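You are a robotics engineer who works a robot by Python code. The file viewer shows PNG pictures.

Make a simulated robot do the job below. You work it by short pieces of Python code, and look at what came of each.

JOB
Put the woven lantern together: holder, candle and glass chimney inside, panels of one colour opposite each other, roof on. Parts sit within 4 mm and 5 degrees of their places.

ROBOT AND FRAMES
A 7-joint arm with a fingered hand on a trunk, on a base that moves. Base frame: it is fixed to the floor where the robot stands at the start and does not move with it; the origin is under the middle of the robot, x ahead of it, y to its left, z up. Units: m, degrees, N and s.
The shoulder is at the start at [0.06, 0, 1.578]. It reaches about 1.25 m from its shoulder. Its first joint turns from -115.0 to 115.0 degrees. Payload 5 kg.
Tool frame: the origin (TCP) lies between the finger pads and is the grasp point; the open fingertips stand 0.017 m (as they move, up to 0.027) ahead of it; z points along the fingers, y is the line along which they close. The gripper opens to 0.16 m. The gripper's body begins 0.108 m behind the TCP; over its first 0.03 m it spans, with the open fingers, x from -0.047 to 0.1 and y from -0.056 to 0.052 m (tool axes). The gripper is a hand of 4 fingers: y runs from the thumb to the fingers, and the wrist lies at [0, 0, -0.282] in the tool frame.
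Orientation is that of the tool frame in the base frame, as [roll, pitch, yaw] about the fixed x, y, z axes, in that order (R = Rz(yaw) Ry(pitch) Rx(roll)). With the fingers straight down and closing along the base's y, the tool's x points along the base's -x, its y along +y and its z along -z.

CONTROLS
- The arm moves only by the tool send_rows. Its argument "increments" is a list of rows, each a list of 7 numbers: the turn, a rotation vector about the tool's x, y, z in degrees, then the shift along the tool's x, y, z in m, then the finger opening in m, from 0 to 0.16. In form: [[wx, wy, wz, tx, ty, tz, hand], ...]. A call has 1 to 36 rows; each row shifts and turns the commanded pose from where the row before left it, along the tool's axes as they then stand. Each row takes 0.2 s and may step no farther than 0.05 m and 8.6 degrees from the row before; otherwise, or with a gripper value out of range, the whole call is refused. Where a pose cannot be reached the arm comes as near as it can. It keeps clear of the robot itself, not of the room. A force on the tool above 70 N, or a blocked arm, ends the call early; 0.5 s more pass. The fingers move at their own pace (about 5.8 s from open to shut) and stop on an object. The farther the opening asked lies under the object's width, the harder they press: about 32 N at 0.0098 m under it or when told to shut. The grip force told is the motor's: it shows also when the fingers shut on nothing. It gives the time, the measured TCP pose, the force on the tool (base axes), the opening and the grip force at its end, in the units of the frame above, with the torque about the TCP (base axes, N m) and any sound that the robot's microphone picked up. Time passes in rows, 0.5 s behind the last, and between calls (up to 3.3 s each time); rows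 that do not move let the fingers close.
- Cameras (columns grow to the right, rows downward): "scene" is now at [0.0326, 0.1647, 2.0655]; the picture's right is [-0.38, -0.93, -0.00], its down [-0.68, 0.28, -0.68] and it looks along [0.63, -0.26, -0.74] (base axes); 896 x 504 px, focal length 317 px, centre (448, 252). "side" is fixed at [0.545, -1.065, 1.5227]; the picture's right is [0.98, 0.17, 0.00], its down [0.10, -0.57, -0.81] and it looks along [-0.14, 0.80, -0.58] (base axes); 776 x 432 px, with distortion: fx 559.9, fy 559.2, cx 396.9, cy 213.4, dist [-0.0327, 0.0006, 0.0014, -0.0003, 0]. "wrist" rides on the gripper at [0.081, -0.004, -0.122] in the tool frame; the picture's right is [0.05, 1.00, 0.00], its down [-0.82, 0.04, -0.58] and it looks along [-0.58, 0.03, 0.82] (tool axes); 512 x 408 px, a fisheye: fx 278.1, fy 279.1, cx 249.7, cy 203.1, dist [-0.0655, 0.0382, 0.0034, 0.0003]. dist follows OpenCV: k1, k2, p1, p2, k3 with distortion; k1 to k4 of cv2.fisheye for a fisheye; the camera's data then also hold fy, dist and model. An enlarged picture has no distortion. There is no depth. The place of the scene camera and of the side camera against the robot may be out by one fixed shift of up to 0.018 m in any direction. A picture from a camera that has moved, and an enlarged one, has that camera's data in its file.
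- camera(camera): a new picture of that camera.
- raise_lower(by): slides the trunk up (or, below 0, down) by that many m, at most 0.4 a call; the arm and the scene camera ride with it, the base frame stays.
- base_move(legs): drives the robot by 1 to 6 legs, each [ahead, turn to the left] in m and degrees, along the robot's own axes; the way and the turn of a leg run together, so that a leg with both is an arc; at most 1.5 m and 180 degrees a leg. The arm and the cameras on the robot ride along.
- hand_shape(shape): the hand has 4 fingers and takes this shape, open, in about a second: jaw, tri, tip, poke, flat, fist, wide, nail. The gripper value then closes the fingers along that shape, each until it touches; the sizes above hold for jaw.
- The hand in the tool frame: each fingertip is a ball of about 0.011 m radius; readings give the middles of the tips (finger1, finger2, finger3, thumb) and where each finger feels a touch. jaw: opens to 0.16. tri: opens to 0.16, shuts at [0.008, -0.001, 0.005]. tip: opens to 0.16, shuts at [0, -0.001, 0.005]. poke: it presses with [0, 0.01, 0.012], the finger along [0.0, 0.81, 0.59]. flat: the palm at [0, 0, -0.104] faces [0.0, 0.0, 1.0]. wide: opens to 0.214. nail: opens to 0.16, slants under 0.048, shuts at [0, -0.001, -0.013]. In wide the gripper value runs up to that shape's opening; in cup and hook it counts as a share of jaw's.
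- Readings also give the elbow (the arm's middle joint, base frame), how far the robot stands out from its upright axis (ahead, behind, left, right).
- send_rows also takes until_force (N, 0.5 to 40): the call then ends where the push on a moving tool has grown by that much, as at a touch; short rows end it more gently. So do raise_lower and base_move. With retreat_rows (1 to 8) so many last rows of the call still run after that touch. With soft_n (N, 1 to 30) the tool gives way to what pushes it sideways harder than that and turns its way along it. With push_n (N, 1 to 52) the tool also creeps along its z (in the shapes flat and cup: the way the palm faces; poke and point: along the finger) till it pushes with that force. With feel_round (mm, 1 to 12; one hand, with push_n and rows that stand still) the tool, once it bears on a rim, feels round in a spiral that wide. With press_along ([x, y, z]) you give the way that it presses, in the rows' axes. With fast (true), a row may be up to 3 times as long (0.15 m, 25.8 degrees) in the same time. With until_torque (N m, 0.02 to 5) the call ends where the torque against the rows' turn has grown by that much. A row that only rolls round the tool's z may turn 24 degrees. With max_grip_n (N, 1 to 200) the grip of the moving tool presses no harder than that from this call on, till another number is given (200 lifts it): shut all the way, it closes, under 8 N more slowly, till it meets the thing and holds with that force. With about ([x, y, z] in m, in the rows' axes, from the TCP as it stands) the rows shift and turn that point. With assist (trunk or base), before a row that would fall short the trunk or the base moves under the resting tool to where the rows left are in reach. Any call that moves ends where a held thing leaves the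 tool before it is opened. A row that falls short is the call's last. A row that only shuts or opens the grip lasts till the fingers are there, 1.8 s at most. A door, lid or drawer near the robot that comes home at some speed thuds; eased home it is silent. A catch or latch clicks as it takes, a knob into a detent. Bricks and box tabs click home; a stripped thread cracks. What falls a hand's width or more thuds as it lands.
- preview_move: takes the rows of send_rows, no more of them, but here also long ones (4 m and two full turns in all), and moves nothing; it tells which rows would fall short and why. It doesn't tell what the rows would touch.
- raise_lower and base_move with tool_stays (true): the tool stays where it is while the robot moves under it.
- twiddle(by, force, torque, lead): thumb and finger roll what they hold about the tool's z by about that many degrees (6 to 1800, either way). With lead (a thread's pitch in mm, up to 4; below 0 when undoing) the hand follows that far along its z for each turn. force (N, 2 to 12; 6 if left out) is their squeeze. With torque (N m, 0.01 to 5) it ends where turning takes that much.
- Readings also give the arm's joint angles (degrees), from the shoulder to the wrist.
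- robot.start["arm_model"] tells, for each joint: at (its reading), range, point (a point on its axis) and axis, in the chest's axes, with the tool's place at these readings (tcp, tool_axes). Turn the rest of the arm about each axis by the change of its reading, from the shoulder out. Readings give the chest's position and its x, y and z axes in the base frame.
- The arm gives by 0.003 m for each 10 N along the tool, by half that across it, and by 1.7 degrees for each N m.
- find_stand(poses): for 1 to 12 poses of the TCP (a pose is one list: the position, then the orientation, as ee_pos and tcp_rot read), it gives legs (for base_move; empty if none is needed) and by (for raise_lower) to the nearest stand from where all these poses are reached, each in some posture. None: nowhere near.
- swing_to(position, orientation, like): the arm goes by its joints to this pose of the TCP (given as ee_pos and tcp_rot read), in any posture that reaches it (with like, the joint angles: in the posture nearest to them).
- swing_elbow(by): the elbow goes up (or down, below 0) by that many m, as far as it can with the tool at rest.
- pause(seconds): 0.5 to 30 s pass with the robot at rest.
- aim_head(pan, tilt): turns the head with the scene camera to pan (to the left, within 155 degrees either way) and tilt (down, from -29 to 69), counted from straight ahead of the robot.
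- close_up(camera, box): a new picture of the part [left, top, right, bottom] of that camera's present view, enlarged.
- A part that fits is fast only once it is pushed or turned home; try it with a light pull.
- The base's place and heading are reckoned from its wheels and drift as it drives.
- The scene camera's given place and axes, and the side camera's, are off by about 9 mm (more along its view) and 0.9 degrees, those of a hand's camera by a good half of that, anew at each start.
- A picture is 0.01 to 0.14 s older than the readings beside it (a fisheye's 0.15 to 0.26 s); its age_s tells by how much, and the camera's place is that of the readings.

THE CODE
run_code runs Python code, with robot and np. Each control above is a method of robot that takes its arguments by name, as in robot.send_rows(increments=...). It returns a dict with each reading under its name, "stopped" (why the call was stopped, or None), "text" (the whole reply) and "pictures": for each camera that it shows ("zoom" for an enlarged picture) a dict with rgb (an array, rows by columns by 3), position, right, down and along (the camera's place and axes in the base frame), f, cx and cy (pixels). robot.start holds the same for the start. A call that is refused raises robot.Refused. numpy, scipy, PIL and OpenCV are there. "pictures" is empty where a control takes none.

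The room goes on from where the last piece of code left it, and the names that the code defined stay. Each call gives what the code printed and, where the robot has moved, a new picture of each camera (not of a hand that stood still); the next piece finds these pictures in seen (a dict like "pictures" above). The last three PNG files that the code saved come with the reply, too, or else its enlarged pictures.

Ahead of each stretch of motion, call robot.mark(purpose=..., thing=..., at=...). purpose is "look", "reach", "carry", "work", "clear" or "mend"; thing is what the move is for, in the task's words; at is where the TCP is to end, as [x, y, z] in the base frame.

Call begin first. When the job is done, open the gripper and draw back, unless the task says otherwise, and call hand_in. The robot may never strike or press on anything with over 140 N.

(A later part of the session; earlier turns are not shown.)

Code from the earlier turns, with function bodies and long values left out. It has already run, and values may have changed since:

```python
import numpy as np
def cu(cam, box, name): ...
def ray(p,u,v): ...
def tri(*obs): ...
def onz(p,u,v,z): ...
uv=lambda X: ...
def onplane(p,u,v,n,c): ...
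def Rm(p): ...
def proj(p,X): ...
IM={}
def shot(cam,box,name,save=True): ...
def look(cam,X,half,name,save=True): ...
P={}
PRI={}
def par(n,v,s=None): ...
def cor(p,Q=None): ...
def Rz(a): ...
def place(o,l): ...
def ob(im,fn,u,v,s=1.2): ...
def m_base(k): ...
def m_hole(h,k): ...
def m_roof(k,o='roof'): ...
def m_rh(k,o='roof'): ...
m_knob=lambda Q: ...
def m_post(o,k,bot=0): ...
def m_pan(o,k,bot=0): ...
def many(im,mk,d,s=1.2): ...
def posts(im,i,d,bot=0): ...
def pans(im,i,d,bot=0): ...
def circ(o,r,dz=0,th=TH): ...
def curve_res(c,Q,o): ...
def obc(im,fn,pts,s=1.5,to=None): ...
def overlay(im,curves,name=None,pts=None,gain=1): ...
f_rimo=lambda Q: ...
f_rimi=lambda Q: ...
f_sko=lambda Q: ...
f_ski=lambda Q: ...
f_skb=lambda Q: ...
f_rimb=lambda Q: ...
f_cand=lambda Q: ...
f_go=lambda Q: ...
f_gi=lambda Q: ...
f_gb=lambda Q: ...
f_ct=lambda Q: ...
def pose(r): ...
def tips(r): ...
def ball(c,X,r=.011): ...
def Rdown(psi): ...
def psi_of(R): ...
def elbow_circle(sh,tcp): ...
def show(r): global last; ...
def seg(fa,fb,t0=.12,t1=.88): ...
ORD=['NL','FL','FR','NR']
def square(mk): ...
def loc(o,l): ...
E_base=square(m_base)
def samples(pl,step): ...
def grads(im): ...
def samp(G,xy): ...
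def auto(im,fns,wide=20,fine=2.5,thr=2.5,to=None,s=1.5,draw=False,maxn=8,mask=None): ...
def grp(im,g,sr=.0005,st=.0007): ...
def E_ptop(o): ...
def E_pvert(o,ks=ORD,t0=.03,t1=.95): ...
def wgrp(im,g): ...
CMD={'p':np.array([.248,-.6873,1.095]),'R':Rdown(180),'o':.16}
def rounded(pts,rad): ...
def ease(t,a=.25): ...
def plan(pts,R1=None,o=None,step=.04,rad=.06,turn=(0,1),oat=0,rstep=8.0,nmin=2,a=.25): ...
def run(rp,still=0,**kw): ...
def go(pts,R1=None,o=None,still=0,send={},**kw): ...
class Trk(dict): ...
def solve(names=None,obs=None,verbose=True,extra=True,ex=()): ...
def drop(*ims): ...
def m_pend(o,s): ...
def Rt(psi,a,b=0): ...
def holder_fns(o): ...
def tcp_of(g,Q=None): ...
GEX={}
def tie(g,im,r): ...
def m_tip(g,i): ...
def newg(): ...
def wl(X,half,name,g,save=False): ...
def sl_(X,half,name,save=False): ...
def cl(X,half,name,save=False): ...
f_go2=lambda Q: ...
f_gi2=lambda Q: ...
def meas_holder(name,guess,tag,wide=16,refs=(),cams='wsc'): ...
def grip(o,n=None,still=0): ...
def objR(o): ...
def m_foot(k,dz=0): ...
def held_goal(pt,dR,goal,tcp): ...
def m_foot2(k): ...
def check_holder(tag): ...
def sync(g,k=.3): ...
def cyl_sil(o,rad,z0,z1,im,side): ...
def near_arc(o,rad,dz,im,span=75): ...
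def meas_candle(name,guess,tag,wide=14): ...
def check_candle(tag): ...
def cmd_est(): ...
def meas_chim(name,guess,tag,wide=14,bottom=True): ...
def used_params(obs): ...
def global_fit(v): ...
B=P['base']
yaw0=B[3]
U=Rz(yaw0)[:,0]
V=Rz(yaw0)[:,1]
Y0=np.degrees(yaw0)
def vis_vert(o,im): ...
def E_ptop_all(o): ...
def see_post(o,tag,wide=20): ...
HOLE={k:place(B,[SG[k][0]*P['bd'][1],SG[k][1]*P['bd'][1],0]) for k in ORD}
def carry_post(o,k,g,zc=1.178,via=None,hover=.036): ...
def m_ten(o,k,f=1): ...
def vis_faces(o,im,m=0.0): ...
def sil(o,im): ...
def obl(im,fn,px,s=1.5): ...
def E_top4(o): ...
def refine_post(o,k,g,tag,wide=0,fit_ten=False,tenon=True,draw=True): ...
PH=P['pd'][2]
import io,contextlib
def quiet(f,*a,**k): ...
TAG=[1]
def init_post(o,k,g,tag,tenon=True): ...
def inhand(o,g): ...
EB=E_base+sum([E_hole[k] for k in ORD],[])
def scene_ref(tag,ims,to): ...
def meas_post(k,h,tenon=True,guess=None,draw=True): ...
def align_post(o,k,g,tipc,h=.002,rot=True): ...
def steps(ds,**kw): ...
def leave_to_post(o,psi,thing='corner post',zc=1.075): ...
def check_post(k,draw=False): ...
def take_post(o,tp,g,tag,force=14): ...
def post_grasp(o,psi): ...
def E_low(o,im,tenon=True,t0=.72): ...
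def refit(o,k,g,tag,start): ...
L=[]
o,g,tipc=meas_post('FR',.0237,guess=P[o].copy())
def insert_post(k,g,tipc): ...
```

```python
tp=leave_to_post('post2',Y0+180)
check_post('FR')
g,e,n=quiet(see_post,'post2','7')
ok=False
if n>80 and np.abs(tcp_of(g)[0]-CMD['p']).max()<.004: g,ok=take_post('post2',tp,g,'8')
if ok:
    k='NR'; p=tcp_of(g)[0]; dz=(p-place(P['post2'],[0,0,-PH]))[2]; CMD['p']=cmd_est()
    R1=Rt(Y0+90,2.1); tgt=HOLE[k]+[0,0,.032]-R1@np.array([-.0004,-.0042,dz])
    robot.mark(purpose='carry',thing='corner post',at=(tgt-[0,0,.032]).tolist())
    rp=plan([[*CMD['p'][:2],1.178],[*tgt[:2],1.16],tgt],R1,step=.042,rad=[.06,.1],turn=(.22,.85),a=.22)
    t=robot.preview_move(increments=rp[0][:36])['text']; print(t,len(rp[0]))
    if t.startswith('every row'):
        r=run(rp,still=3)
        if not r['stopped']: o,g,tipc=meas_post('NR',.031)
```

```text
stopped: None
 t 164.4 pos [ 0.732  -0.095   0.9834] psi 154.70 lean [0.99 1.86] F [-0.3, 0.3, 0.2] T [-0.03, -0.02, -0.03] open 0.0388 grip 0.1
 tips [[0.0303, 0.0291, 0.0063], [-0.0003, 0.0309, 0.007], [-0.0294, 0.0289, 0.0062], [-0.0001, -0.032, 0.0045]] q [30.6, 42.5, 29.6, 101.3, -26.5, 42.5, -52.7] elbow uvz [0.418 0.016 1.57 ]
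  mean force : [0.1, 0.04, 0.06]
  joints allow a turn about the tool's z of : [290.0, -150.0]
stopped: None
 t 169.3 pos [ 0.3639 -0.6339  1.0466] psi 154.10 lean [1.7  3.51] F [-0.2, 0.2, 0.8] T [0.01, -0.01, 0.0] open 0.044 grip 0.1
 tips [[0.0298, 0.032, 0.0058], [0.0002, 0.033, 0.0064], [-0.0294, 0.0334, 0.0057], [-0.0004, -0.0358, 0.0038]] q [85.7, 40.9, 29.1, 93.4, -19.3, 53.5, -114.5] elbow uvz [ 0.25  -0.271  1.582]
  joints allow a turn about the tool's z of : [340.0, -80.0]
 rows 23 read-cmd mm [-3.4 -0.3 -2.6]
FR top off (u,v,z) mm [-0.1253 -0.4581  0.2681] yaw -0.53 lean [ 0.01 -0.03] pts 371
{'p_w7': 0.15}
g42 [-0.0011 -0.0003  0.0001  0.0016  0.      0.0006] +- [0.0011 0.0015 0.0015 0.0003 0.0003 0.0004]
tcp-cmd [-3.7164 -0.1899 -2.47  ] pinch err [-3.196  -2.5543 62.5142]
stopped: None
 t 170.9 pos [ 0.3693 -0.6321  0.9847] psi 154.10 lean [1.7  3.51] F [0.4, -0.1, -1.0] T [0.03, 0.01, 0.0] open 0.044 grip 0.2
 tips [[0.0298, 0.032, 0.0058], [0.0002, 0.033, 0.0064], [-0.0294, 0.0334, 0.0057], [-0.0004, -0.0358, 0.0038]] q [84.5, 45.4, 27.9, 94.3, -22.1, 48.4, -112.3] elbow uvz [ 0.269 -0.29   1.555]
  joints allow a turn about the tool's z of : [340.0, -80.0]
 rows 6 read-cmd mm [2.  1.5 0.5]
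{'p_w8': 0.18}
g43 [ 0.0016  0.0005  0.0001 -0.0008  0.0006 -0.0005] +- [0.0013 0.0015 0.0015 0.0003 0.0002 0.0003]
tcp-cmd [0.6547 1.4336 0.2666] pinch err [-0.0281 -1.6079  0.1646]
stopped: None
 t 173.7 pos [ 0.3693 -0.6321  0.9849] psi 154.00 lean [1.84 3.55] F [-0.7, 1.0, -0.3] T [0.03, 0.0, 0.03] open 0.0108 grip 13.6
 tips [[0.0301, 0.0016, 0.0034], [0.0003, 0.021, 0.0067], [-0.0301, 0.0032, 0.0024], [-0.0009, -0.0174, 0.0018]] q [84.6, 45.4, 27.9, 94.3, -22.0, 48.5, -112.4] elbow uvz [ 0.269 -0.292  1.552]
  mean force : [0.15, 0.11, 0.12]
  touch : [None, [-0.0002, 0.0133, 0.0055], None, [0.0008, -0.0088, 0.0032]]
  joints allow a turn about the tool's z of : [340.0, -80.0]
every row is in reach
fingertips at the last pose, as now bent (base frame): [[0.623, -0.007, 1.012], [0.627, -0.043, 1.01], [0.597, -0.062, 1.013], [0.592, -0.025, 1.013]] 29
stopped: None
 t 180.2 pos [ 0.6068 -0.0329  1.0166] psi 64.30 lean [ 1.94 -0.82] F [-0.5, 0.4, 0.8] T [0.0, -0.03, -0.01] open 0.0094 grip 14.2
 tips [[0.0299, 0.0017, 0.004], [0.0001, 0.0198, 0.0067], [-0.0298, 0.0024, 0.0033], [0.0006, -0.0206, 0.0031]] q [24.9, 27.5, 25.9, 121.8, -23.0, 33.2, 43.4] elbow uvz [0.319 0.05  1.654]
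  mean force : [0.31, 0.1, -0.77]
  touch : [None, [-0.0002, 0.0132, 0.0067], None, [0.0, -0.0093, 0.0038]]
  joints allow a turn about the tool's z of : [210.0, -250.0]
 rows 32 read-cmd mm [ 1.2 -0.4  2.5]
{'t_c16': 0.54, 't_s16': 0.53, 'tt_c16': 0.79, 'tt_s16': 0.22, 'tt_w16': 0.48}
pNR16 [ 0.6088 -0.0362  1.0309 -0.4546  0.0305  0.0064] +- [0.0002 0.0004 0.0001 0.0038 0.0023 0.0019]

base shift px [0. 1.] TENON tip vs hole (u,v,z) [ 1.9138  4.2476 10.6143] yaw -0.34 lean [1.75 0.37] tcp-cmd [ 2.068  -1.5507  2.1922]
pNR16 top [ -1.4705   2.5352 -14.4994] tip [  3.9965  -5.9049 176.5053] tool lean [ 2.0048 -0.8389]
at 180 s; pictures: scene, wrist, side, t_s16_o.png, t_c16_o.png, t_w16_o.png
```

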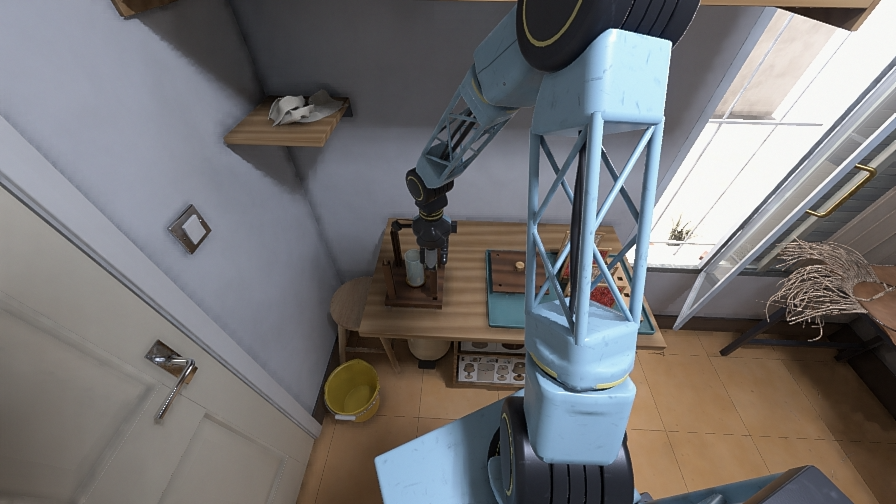

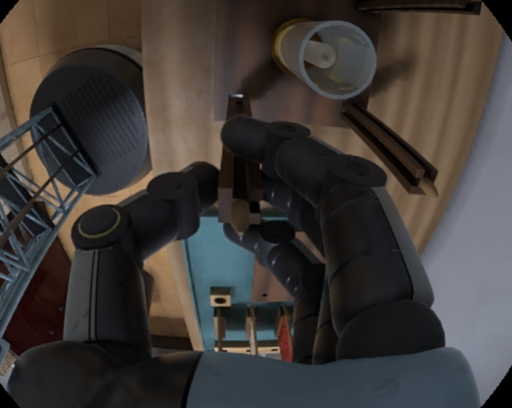

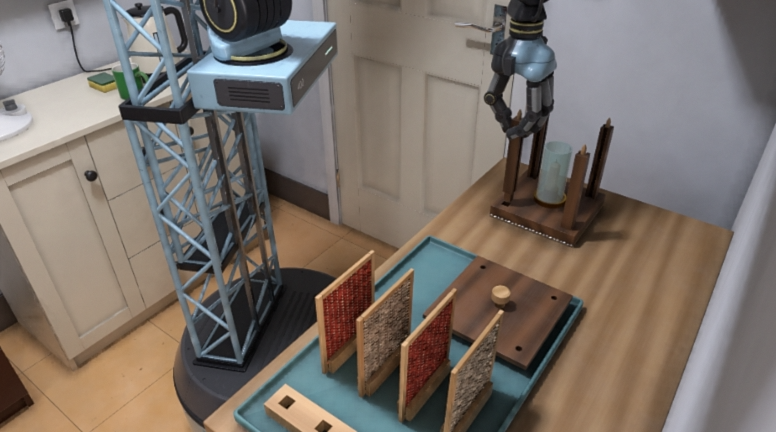

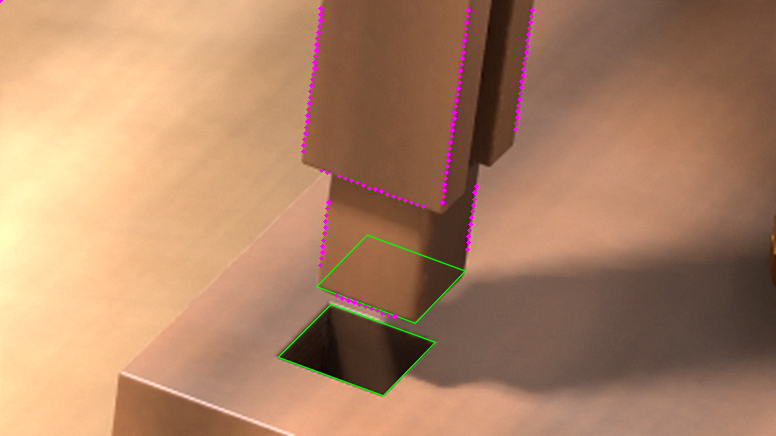

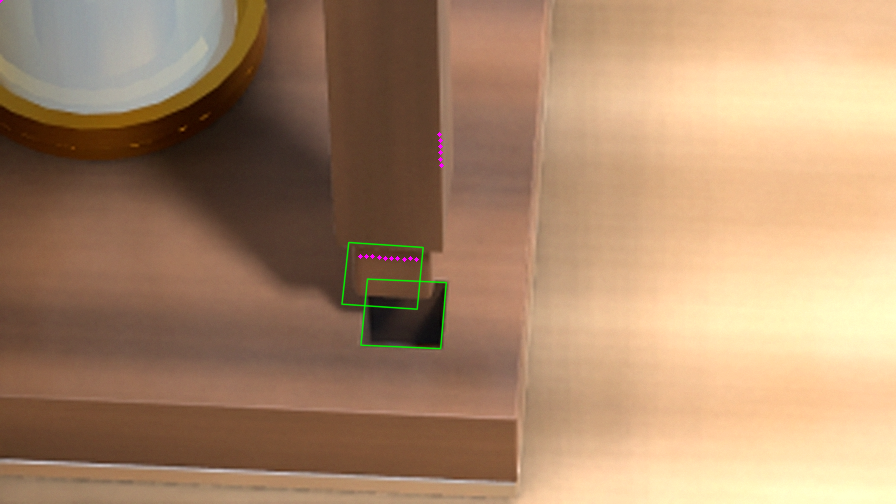

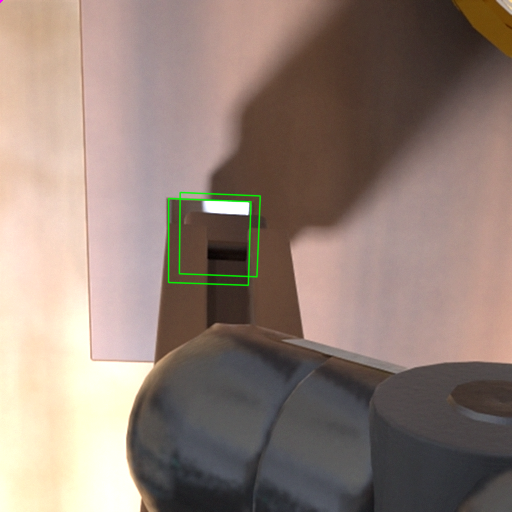

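```python
def manual_post(o,k,g,tag,shc,tenc,tenw={}):
    global L
    for it in range(2):
        L=[]
        for q,px in shc.items(): obl('t_c'+tag,m_post(o,q,1),px)
        for q,px in tenc.items(): obl('t_c'+tag,m_ten(o,q),px)
        for q,px in tenw.items(): obl('t_w'+tag,m_ten(o,q),px)
        with contextlib.redirect_stdout(io.StringIO()):
            auto('t_s'+tag,E_low(o,'t_s'+tag),wide=0,to=L); auto('tt_s'+tag,E_low(o,'tt_s'+tag,True,.3),wide=0,to=L); auto('tt_w'+tag,E_top4(o),wide=6,to=L,s=2.5)
            if tenw: auto('tb_w'+tag,EB,wide=8,to=L)
        solve([o,g],L,extra=False,ex=[GEX[g]],verbose=[o] if it else False)
    tipc=place(P[o],[0,0,-PH-P['ten'][1]]); print('TENON',uv(tipc-HOLE[k])*1000,np.degrees(P[o][3]-yaw0),np.degrees(P[o][4:]),'tcp-cmd',(tcp_of(g)[0]-CMD['p'])*1000); inhand(o,g); return tipc
tipc=manual_post(o,'NR',g,'16',dict(NL=(335,246),NR=(443,251)),dict(NL=(354,293),NR=(430,298)),dict(NL=(184,212),FL=(266,215)))
def align_post(o,k,g,tipc,h=.002,rot=True):
    p,R=tcp_of(g); sync(g,.8)
    tgt,R1=held_goal(tipc,Rz(yaw0)@objR(P[o]).T if rot else np.eye(3),HOLE[k]+[0,0,h],p)
    return go([tgt],R1,step=.005,rstep=1,nmin=3,still=3)
r=align_post(o,'NR',g,tipc)
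o,g,tipc=meas_post('NR',.0237)
```

```text
{'t_c16': 1.23, 't_s16': 0.42, 't_w16': 0.84, 'tb_w16': 0.3, 'tt_s16': 0.14, 'tt_w16': 0.36}
pNR16 [ 0.6093 -0.0342  1.0325 -0.4646  0.0049 -0.002 ] +- [0.0002 0.0003 0.0001 0.0036 0.0016 0.0013]
TENON [ 3.0558  1.3785 12.1963] -0.9168223143992875 [ 0.2824 -0.1119] tcp-cmd [ 2.0607 -0.5143  2.0767]
pNR16 top [ -0.3644   2.6182 -16.2826] tip [  0.3029  -4.2861 174.8608] tool lean [ 2.0028 -0.8758]
stopped: None
 t 181.6 pos [ 0.6052 -0.0337  1.0066] psi 64.90 lean [ 1.86 -0.98] F [0.7, 0.7, -0.7] T [0.02, 0.0, -0.01] open 0.0094 grip 14.1
 tips [[0.0299, 0.0017, 0.004], [0.0001, 0.0198, 0.0067], [-0.0298, 0.0024, 0.0033], [0.0006, -0.0206, 0.0031]] q [24.2, 28.2, 25.1, 122.3, -24.0, 32.1, 43.6] elbow uvz [0.322 0.052 1.65 ]
  mean force : [0.33, 0.09, -0.69]
  touch : [None, [0.0002, 0.013, 0.0056], None, [-0.0005, -0.0095, 0.0043]]
  joints allow a turn about the tool's z of : [210.0, -250.0]
 rows 6 read-cmd mm [ 0.2 -1.4  0.6]
{'t_c17': 0.36, 't_s17': 0.39, 'tt_c17': 0.19, 'tt_s17': 0.15, 'tt_w17': 0.32}
pNR17 [ 0.607  -0.0346  1.0223 -0.455   0.004  -0.0017] +- [0.0002 0.0003 0.0001 0.0031 0.0017 0.0015]

base shift px [0. 0.] TENON tip vs hole (u,v,z) [ 1.1068 -0.1932  1.9275] yaw -0.37 lean [ 0.23 -0.1 ] tcp-cmd [ 0.4201 -0.769   0.4055]
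pNR17 top [ -0.7717   2.6802 -15.7984] tip [  0.2363  -4.0735 175.3489] tool lean [ 1.8933 -0.9645]
at 182 s; pictures: scene, wrist, side, t_s17_o.png, t_c17_o.png, t_w17_o.png
```

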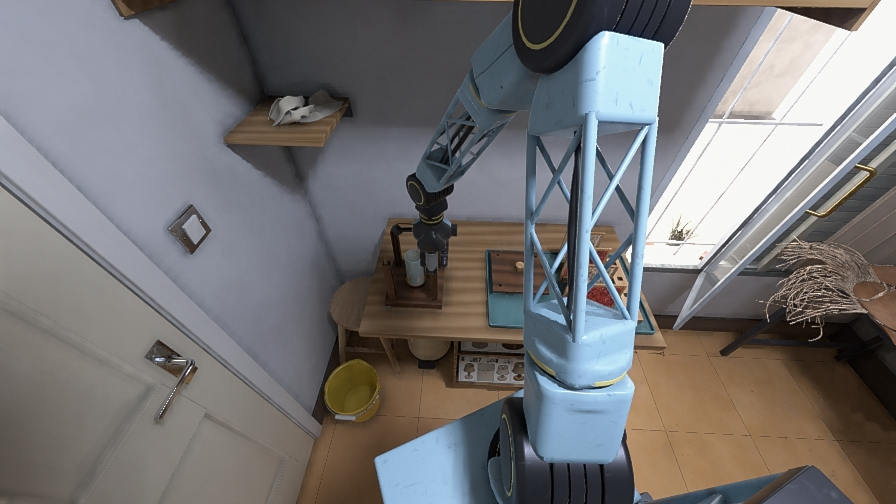

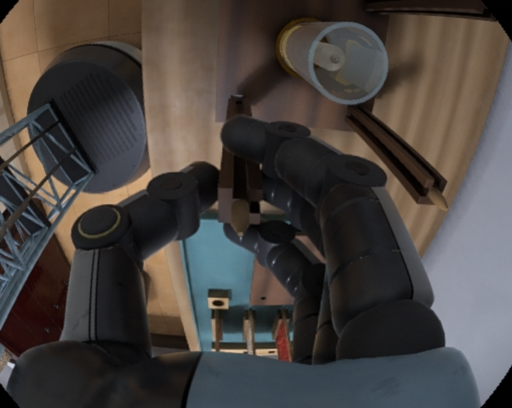

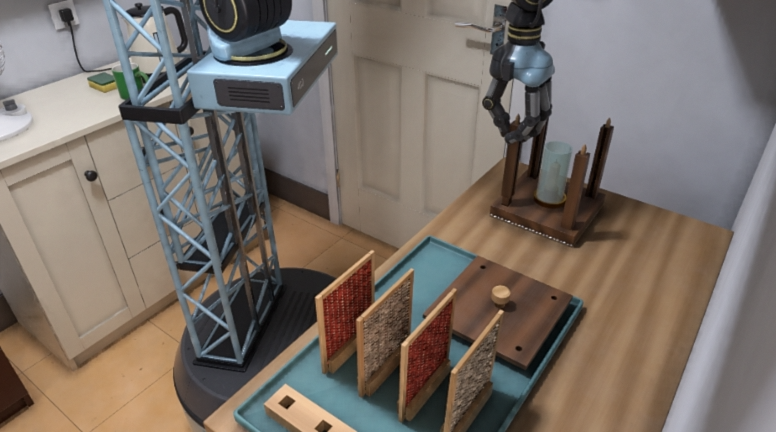

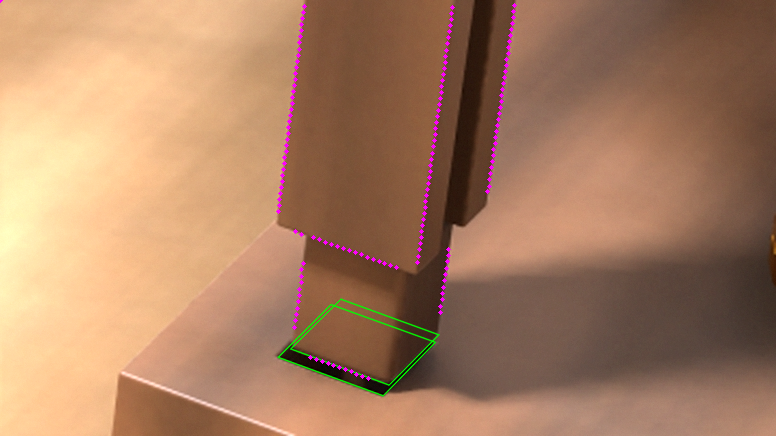

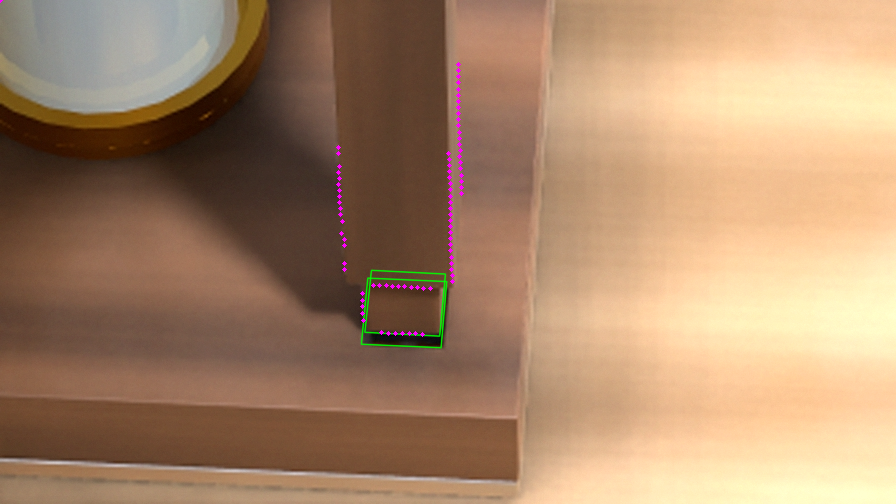

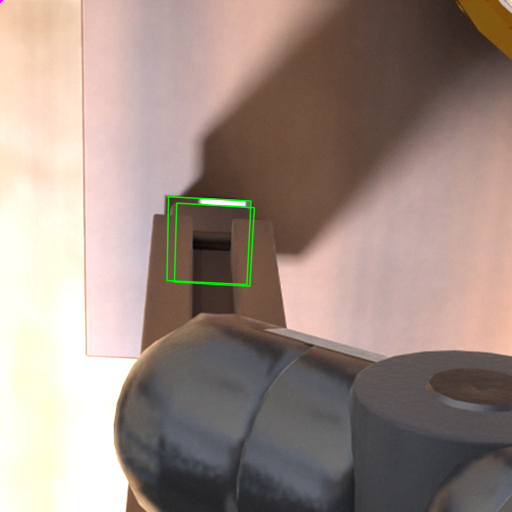

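```python
d=insert_post('NR',g,tipc-U*.0002)
sl_(HOLE['NR']+[0,0,.01],.025,'t_s18',True); cl(HOLE['NR']+[0,0,.01],.035,'t_c18',True)
```

```text
stopped: stopped in row 11: the force on the tool changed by as much as was asked; the commanded pose now lies on the row's line, as far along as the tool got
 t 184.5 pos [ 0.6058 -0.0312  0.9837] psi 64.90 lean [ 1.86 -0.98] F [0.3, -0.6, 0.7] T [-0.01, 0.02, -0.03] open 0.0094 grip 13.2
 tips [[0.0299, 0.0017, 0.004], [0.0001, 0.0198, 0.0067], [-0.0298, 0.0024, 0.0033], [-0.0003, -0.0197, 0.0034]] q [22.4, 30.3, 23.1, 122.6, -25.6, 29.6, 45.1] elbow uvz [0.338 0.061 1.637]
  touch : [None, [-0.0004, 0.012, 0.0062], None, [0.0003, -0.0102, 0.0039]]
  joints allow a turn about the tool's z of : [210.0, -250.0]
  stopped in row 11 : the force on the tool changed by as much as was asked; the commanded pose now lies on the row's line, as far along as the tool got
 rows 11 read-cmd mm [0. 0. 0.]
tenon in by mm 20.761350924460743
at 185 s; pictures: scene, wrist, side, t_s18.png, t_c18.png
```

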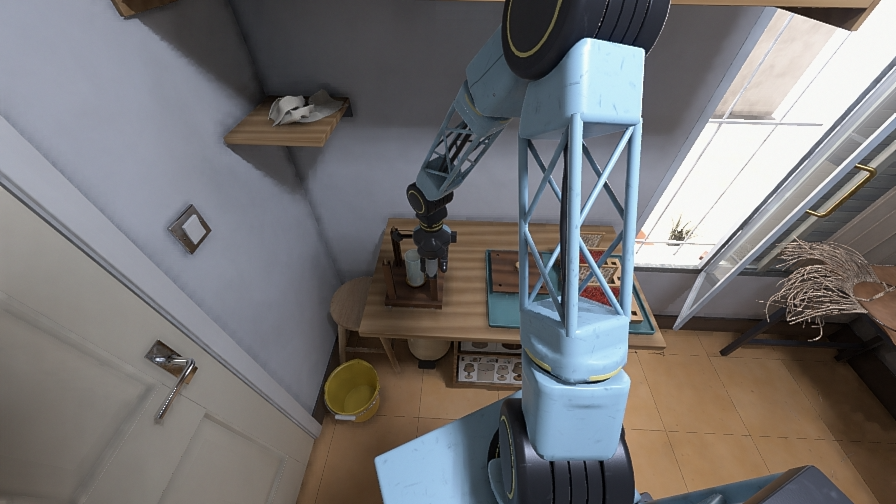

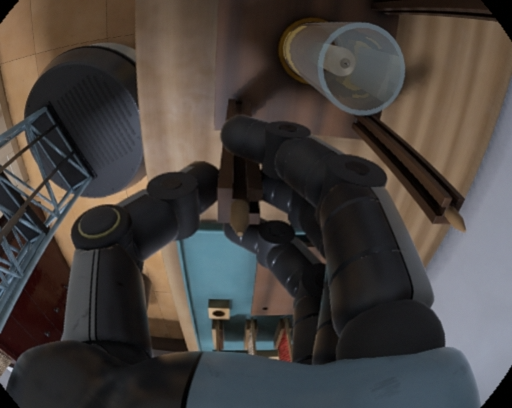

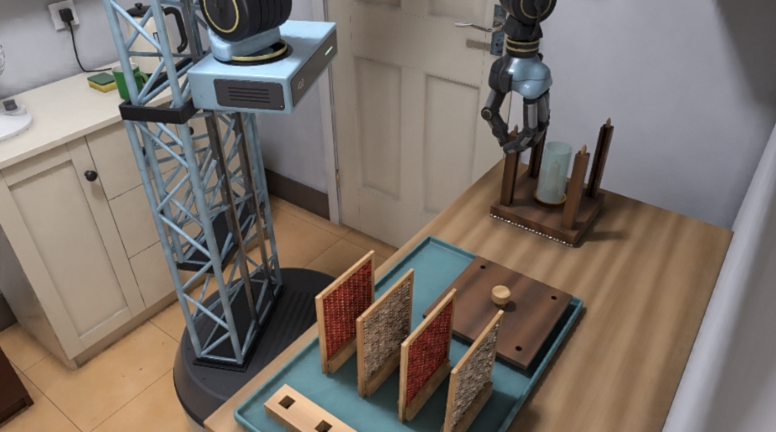

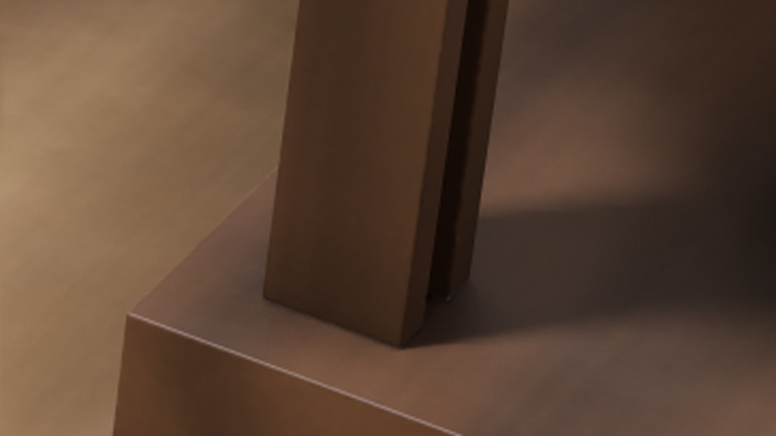

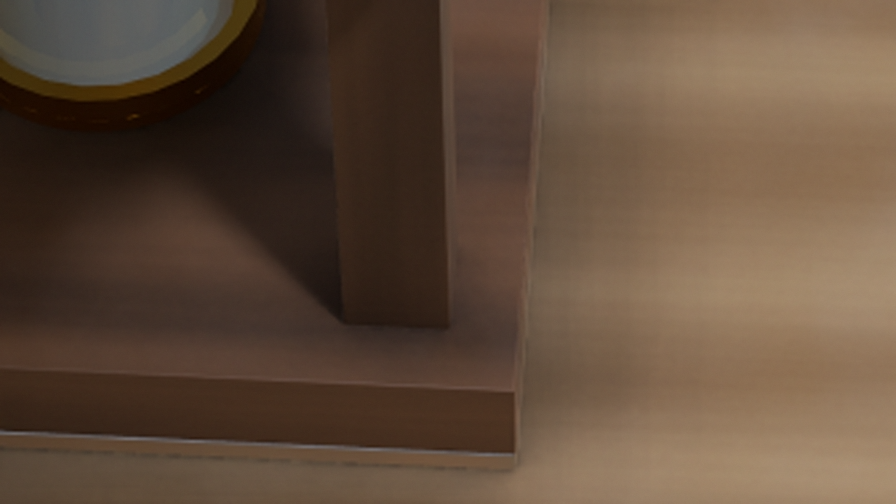

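```python
MN=np.array([0,-.001,.0052]); GN_=.0075
def pan_grasp(o):
    R=Rt(Y0+90,3.5); return place(P[o],[0,0,-GN_])-R@MN,R
def leave_to_pan(o,thing,op,zc=1.075,rad=.055,turn=(.15,.9)):
    robot.mark(purpose='clear',thing=thing,at=[*map(float,CMD['p'][:2]),zc])
    grip(op); CMD['p']=cmd_est(); tp,Rp=pan_grasp(o)
    robot.mark(purpose='reach',thing='panel',at=tp.tolist())
    rp=plan([[*CMD['p'][:2],zc+.015],[*tp[:2],1.075],tp+[0,0,.04]],Rp,.028,rad=[rad,.06],turn=turn,oat=.15,step=.042,a=.25)
    t=robot.preview_move(increments=rp[0][:36])['text']
    if not t.startswith('every row'): print(t); return None
    run(rp,still=2); return tp
def see_pan(o,tag,wide=20):
    g=newg(); wl(P[o][:3]+V*.03,.045,'n_w'+tag,g)
    E=[seg(m_pan(o,'NL'),m_pan(o,'NR'),.03,.45),seg(m_pan(o,'FL'),m_pan(o,'FR'),.03,.45),seg(m_pan(o,'NL'),m_pan(o,'FL'),.2,.8)]+[seg(m_pan(o,q),m_pan(o,q,1),.03,.9) for q in ('NL','FL')]
    for it in range(2):
        L=[]; auto('n_w'+tag,E,wide=wide if it==0 else 0,to=L,fine=4,draw=it==1); solve([g],L,extra=False,ex=[GEX[g]],verbose=it==1)
    p,R=tcp_of(g); e=R.T@(place(P[o],[0,0,-GN_])-p)-MN; print('tcp-cmd',(p-CMD['p'])*1000,'pinch err',e*1000); return g,e,sum(len(x[2]) for x in L)
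tp=leave_to_pan('pan1','corner post',.038)
for k in ORD: check_post(k)
g,e,n=quiet(see_pan,'pan1','1')
cl(B[:3]+[0,0,.11],.13,'lan_c1',True)
```

```text
stopped: None
 t 186.2 pos [ 0.6048 -0.0332  0.9825] psi 64.90 lean [ 1.86 -0.98] F [0.0, 0.3, 0.5] T [0.02, -0.02, -0.01] open 0.0392 grip 0.1
 tips [[0.0307, 0.0286, 0.0061], [-0.0001, 0.0292, 0.006], [-0.0301, 0.0294, 0.0064], [0.0003, -0.0321, 0.0044]] q [22.4, 30.3, 23.1, 122.7, -25.6, 29.6, 45.0] elbow uvz [0.339 0.057 1.64 ]
  mean force : [0.02, 0.03, 0.18]
  joints allow a turn about the tool's z of : [210.0, -250.0]
stopped: None
 t 190.8 pos [ 0.368  -0.4689  1.0087] psi 64.10 lean [ 2.97 -1.66] F [0.5, -0.9, 0.1] T [0.0, 0.0, 0.02] open 0.0276 grip 0.1
 tips [[0.0301, 0.024, 0.0068], [-0.0002, 0.0252, 0.0059], [-0.0301, 0.0253, 0.0069], [0.0004, -0.0266, 0.0041]] q [74.2, 27.8, 19.8, 120.9, -14.7, 30.5, -18.4] elbow uvz [ 0.246 -0.166  1.65 ]
  mean force : [-0.3, 0.18, -0.19]
  joints allow a turn about the tool's z of : [260.0, -190.0]
 rows 22 read-cmd mm [-0.8  1.9 -1.8]
NL top off (u,v,z) mm [ 0.0429 -0.3857  0.1446] yaw -0.37 lean [0.07 0.07] pts 354
FL top off (u,v,z) mm [ 0.003  -0.2453  0.3528] yaw -0.47 lean [ 0.08 -0.06] pts 381
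FR top off (u,v,z) mm [-0.1139 -0.5677  0.2866] yaw -0.44 lean [ 0.01 -0.03] pts 357
NR top off (u,v,z) mm [ 0.1804 -0.5004  0.428 ] yaw -0.52 lean [ 0.16 -0.08] pts 355
{'n_w1': 0.51}
g46 [ 0.0004 -0.0045 -0.0011  0.0007 -0.0002 -0.0007] +- [0.0015 0.0016 0.0015 0.0003 0.0003 0.0006]
tcp-cmd [-1.454   1.7696 -1.4846] pinch err [-0.9171 -0.3783 38.5684]
at 191 s; pictures: scene, wrist, side, n_w1_o.png, lan_c1.png
```

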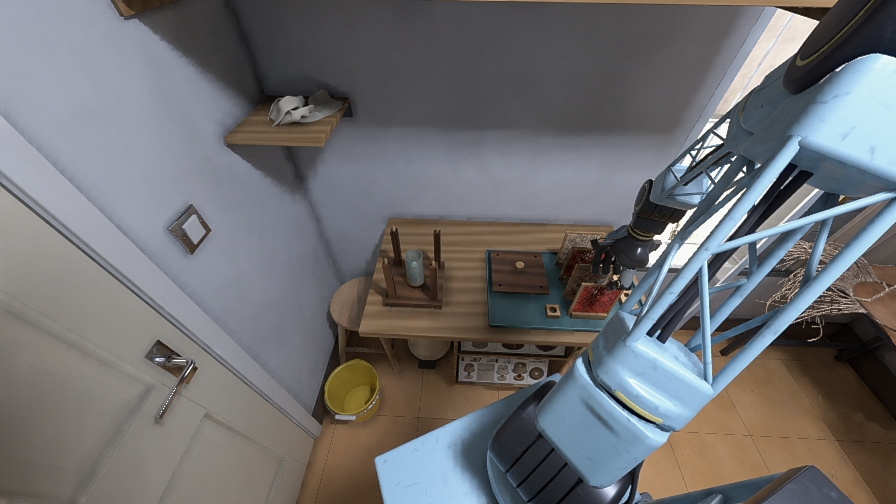

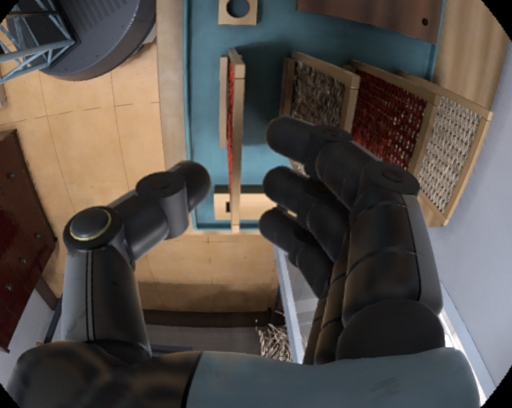

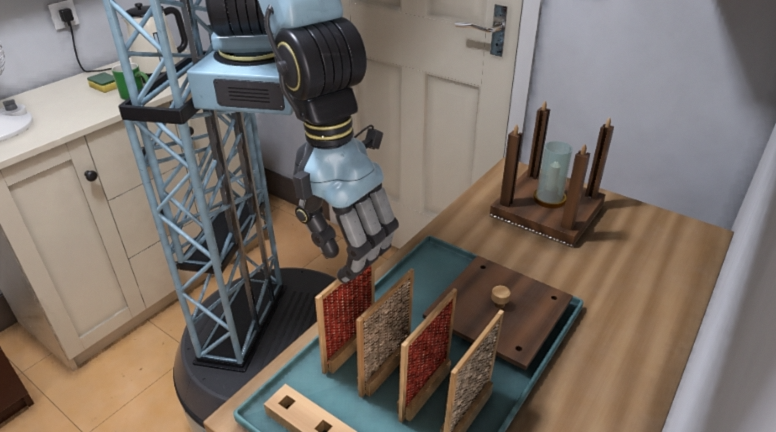

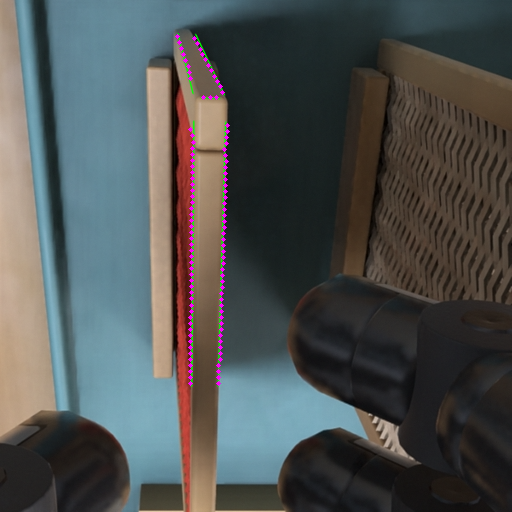

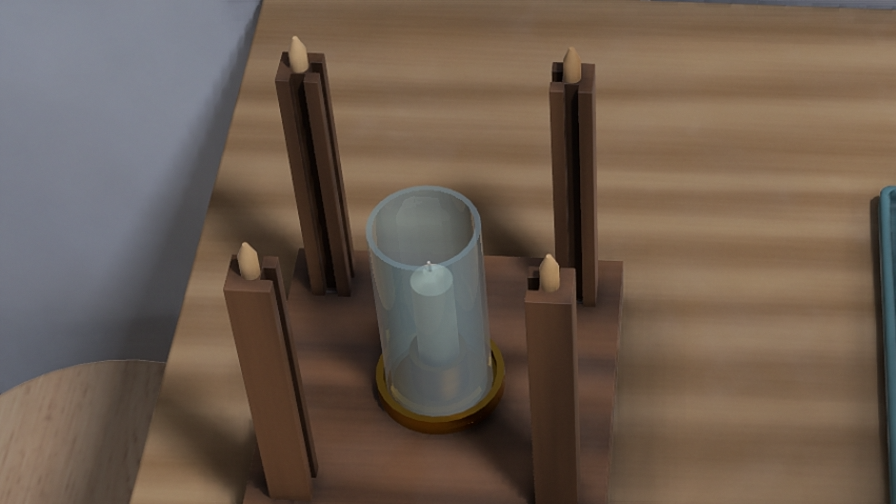

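```python
sync(g,.8); r=go([tp],step=.012,still=2)
g,e,n=quiet(see_pan,'pan1','2')
c=cor(IM['p_w5']);o_=P['post1']
print([((onz(c,*px,o_[2])-o_[:3])@Rz(o_[3])*1000).round(1) for px in [(146,249),(188,249),(240,250),(285,250),(189,286),(239,287)]])
if not r['stopped'] and 'touch' not in r and abs(e[1])<.002 and abs(e[2])<.002 and n>60: r=grip(0.0,12,still=2)
shot('wrist',[195,50,285,140],'n_w2b')
```

```text
stopped: None
 t 192.3 pos [ 0.3683 -0.4698  0.9694] psi 64.10 lean [ 2.97 -1.66] F [-0.4, 0.3, 0.1] T [0.01, 0.01, 0.0] open 0.0276 grip 0.1
 tips [[0.0301, 0.024, 0.0068], [-0.0002, 0.0252, 0.0059], [-0.0301, 0.0253, 0.0069], [0.0004, -0.0266, 0.0041]] q [72.1, 31.7, 17.3, 121.1, -16.5, 26.3, -16.9] elbow uvz [ 0.269 -0.179  1.631]
  mean force : [-0.32, -0.42, -0.54]
  joints allow a turn about the tool's z of : [260.0, -190.0]
 rows 7 read-cmd mm [-0.5  1.  -1.1]
{'n_w2': 0.48}
g47 [-0.0001 -0.001  -0.0001 -0.     -0.0002 -0.0002] +- [0.0015 0.0015 0.0015 0.0002 0.0002 0.0005]
tcp-cmd [-0.4247  0.2474 -1.1135] pinch err [-0.0324  0.5519 -1.0821]
[array([-10.8, -10.3,   0. ]), array([-10.9,  -4. ,   0. ]), array([-10.8,   4. ,   0. ]), array([-10.8,  10.8,   0. ]), array([-4.8, -3.8,  0. ]), array([-4.6,  3.9,  0. ])]
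stopped: None
 t 194.5 pos [ 0.3684 -0.4698  0.9693] psi 64.10 lean [ 2.97 -1.66] F [-0.2, 0.0, 0.2] T [-0.04, 0.02, 0.0] open 0.0 grip 11.8
 tips [[0.0295, 0.0096, 0.0057], [-0.0001, 0.0096, 0.0061], [-0.0293, 0.0105, 0.0073], [0.0, -0.0139, 0.005]] q [72.0, 31.7, 17.2, 121.1, -16.6, 26.3, -16.8] elbow uvz [ 0.269 -0.179  1.631]
  mean force : [0.01, -0.05, 0.11]
  touch : [[0.0292, 0.0013, 0.0065], [0.0002, 0.0013, 0.0054], [-0.0307, 0.0011, 0.0063], [0.0, -0.0043, 0.005]]
  joints allow a turn about the tool's z of : [260.0, -190.0]
at 195 s; pictures: scene, wrist, side, n_w2_o.png, n_w2b.png
```

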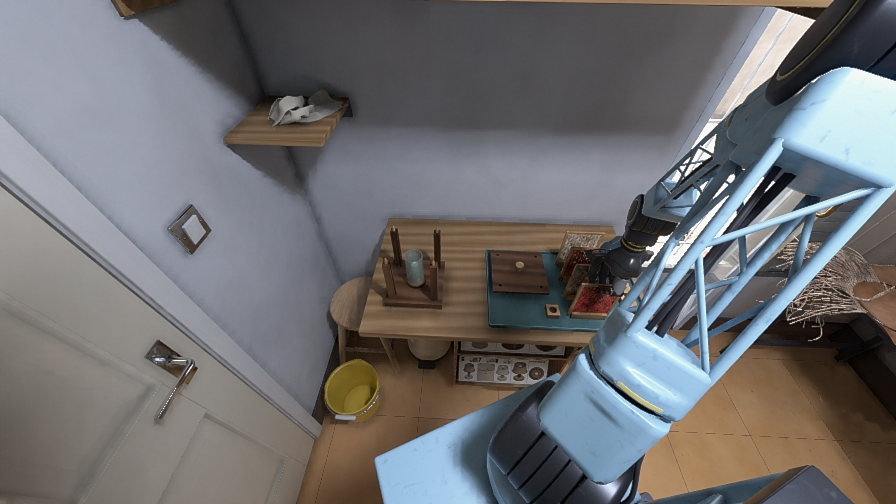

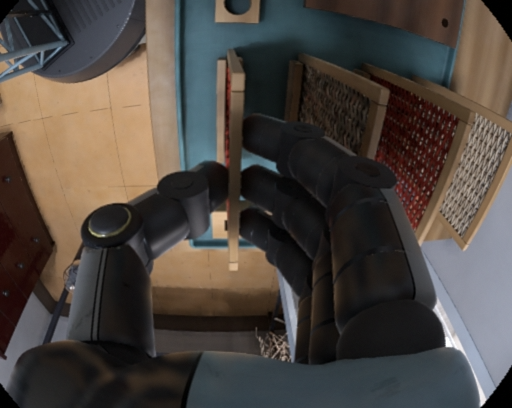

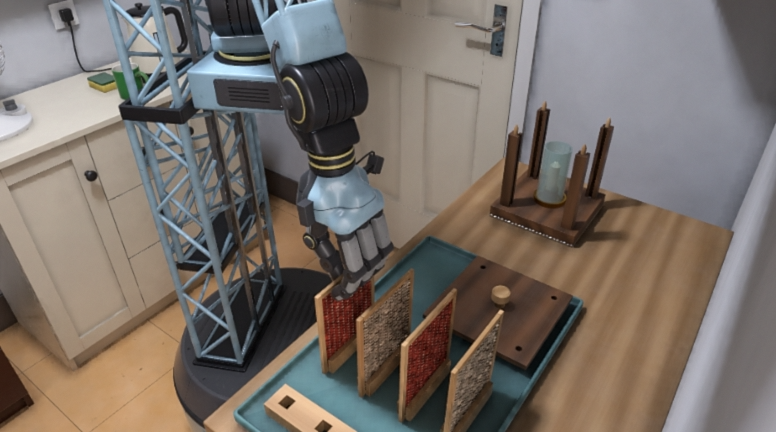

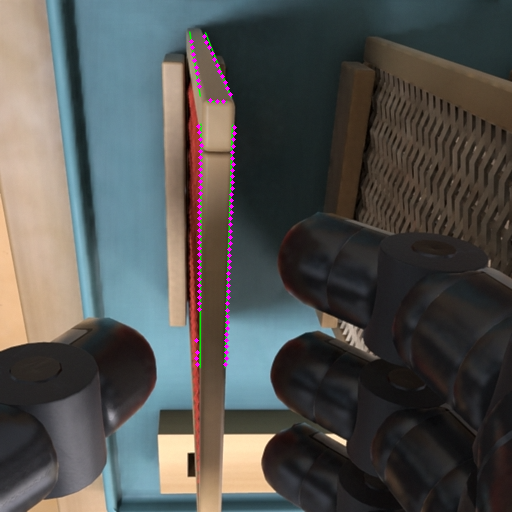

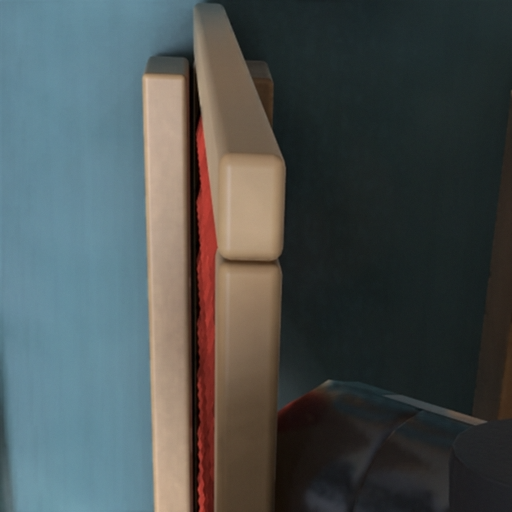

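```python
P['nd'][0]=.003; NH=P['nd'][2]
SIDE={'F':('FL','FR'),'N':('NL','NR'),'L':('NL','FL'),'R':('NR','FR')}
def slot(s):
    a,b_=[P['P'+k][:3] for k in SIDE[s]]; d=a-b_; c=(a+b_)/2; c[2]=B[2]+PH
    return c,np.arctan2(d[1],d[0])-np.pi/2
def carry_pan(o,s,g,tilt=3.5,inh=None,hover=.028):
    p=tcp_of(g)[0]; c,yw=slot(s)
    if inh is None: inh=CMD['R'].T@(place(P[o],[0,0,-NH])-p)
    CMD['p']=cmd_est(); R1=Rt(np.degrees(yw)+90,tilt); tgt=c+[0,0,hover]-R1@inh; p0=CMD['p']
    robot.mark(purpose='carry',thing='panel',at=(tgt-[0,0,hover+PH]).tolist())
    w=p0+V*.17+(tgt-p0)@U*U*.1; w[2]=1.2
    rp=plan([p0+[0,0,.13],w,[*tgt[:2],tgt[2]+.018],tgt],R1,step=.04,rad=[.08,.12,.05],turn=(.35,.9),a=.28)
    t=robot.preview_move(increments=rp[0][:36])['text']; print(len(rp[0]))
    if t.startswith('every row'): return run(rp,still=3)
    print(t)
def pan_view(o,im):
    d=Rz(P[o][3]).T@(cor(IM[im])['position']-P[o][:3]); fa='F' if d[0]>0 else 'N'; fb='N' if d[0]>0 else 'F'
    ends={'L':(fb if d[1]>P['nd'][1] else fa)+'L','R':(fb if d[1]<-P['nd'][1] else fa)+'R'}
    return fa,ends
def E_pan(o,im,t0=.15,inner=False):
    fa,ends=pan_view(o,im); E=[seg(m_pan(o,q),m_pan(o,q,1),t0,.97) for q in ends.values()]+[seg(m_pan(o,fa+'L',1),m_pan(o,fa+'R',1),.03,.97)]
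    if inner:
        sx=1 if fa=='F' else -1; I=lambda sy,z:(lambda Q:place(Q[o],[sx*.003,sy*(Q['nd'][1]-.008),-z]))
        E+=[seg(I(sy,.03),I(sy,NH-.01),0,1) for sy in (1,-1)]+[seg(I(1,NH-.008),I(-1,NH-.008))]
    return E
def E_pantop(o): return [seg(m_pan(o,'NL'),m_pan(o,'NR'),.03,.97),seg(m_pan(o,'FL'),m_pan(o,'FR'),.03,.97),seg(m_pan(o,'NL'),m_pan(o,'FL'),.2,.8),seg(m_pan(o,'NR'),m_pan(o,'FR'),.1,.9)]
def pan_report(o,s,g):
    c,yw=slot(s); Rl=Rz(yw); b=place(P[o],[0,0,-NH])
    ends=[(place(P[o],[0,sy*P['nd'][1],-NH])-c)@Rl*1000 for sy in (1,-1)]
    print('PANEL bottom ends (across,along,z):',ends[0].round(2),ends[1].round(2),'centre',((b-c)@Rl*1000).round(2),'yaw',np.degrees(P[o][3]-yw).round(2),'lean',np.degrees(P[o][4:]).round(2))
    if g: p,R=tcp_of(g); print('tcp-cmd',((p-CMD['p'])*1000).round(2),'in hand top',(R.T@(P[o][:3]-p)*1000).round(1),'bottom',(R.T@(b-p)*1000).round(1))
    return b
def pan_draw(o,ims,L,gain=1.3):
    for im in ims: overlay(im,[np.array([m_pan(o,q,1)(P) for q in ORD+['NL']])],pts=np.vstack([x[2] for x in L if x[0]==im]+[np.zeros((1,2))]),gain=gain)
def meas_pan(s,h,guess=None,wide=30,fitnd=False):
    global L
    TAG[0]+=1; tag=str(TAG[0]); o='n'+s+tag; g=newg(); c,yw=slot(s)
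    par(o,[*(c+[0,0,h+NH]),yw,0,0] if guess is None else guess,[1,1,1,.1,.1,.1])
    sl_(c+[0,0,h+.015],.055,'n_s'+tag); cl(c+[0,0,h+.015],.065,'n_c'+tag); cl(c+[0,0,h+.07],.1,'nn_c'+tag); sl_(c+[0,0,h+.06],.1,'nn_s'+tag); wl(P[o][:3]+CMD['R'][:,0]*.015,.055,'n_w'+tag,g)
    with contextlib.redirect_stdout(io.StringIO()):
        scene_ref(tag,['n_c'+tag,'nn_c'+tag],[])
        ps={k:[auto(im,E_top4('P'+k)+E_pvert('P'+k,vis_vert('P'+k,im),.02,.3),wide=4,to=[]) for im in ('nn_s'+tag,'nn_c'+tag)] for k in SIDE[s]}
        L=[]; fb=lambda Q:place(Q[o],[0,0,-NH+.01]); ft=lambda Q:Q[o][:3]
        for im in ('n_s'+tag,'n_c'+tag):
            sh=auto(im,E_pan(o,im,.75),wide=wide,to=[]); L.append((im,fb,proj(cor(IM[im]),fb(P))[0]+sh,2))
        im='n_w'+tag; sh=auto(im,E_pantop(o),wide=20,to=[]); L.append((im,ft,proj(cor(IM[im]),ft(P))[0]+sh*[1,0],6))
        solve([o],L,extra=False,verbose=False)
        for it in range(4):
            L=[]; fi=(6,4,2.5,2.5)[it]
            auto('n_w'+tag,E_pantop(o),wide=8 if it<2 else 0,to=L,fine=3,s=3)
            for im in ('n_s','n_c','nn_s','nn_c'): auto(im+tag,E_pan(o,im+tag),wide=0,to=L,fine=fi*(.7 if im[1]=='n' else 1))
            solve([o,g]+['nd']*(fitnd and it>0),L,extra=False,ex=[GEX[g]],verbose=False)
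    solve([o,g]+['nd']*fitnd,L,extra=False,ex=[GEX[g]],verbose=[o,'nd']); print('post shifts px',ps)
    pan_draw(o,['n_s'+tag,'n_c'+tag,'n_w'+tag],L)
    return o,g,pan_report(o,s,g)
PRI['nd']=(P['nd'].copy(),np.array([.0001,.0005,.00001]))
r=carry_pan('pan1','F',g,tilt=4.0)
o,g,b=meas_pan('F',.028,fitnd=True)
```

```text
26
stopped: None
 t 200.4 pos [ 0.7664 -0.034   1.1893] psi 64.00 lean [ 3.64 -1.66] F [0.6, 0.0, 0.2] T [-0.03, 0.01, -0.02] open 0.0 grip 12.3
 tips [[0.0295, 0.0096, 0.0057], [-0.0001, 0.0096, 0.0061], [-0.0293, 0.0105, 0.0073], [0.0, -0.0139, 0.005]] q [26.4, 30.3, 33.9, 92.0, -21.0, 60.1, 39.5] elbow uvz [0.338 0.048 1.642]
  mean force : [-0.09, 0.11, -0.55]
  touch : [[0.0298, 0.0012, 0.006], [-0.0003, 0.0023, 0.0044], [-0.0298, 0.001, 0.0055], [0.0001, -0.0051, 0.0049]]
  joints allow a turn about the tool's z of : [150.0, -240.0]
 rows 29 read-cmd mm [ 2.3 -1.9 -0.2]
{'n_c22': 0.47, 'n_s22': 0.24, 'n_w22': 0.19, 'nn_c22': 0.39, 'nn_s22': 0.15}
nF22 [ 0.767  -0.0251  1.2032 -0.4523 -0.096  -0.0115] +- [0.0003 0.0003 0.0002 0.0017 0.0027 0.0021]
nd [0.0029 0.0635 0.1662] +- [0.0001 0.0001 0.    ]
post shifts px {'FL': [array([0., 1.]), array([0., 0.])], 'FR': [array([-2.,  0.]), array([0., 0.])]}
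PANEL bottom ends (across,along,z): [ 3.14 54.78 33.09] [  2.72 -71.56  45.26] centre [ 2.93 -8.39 39.18] yaw -0.16 lean [-5.5  -0.66]
tcp-cmd [ 0.39 -1.57 -0.08] in hand top [  8.9  -0.5 -13.9] bottom [ -7.5 -10.  151.2]
at 200 s; pictures: scene, wrist, side, n_s22_o.png, n_c22_o.png, n_w22_o.png
```

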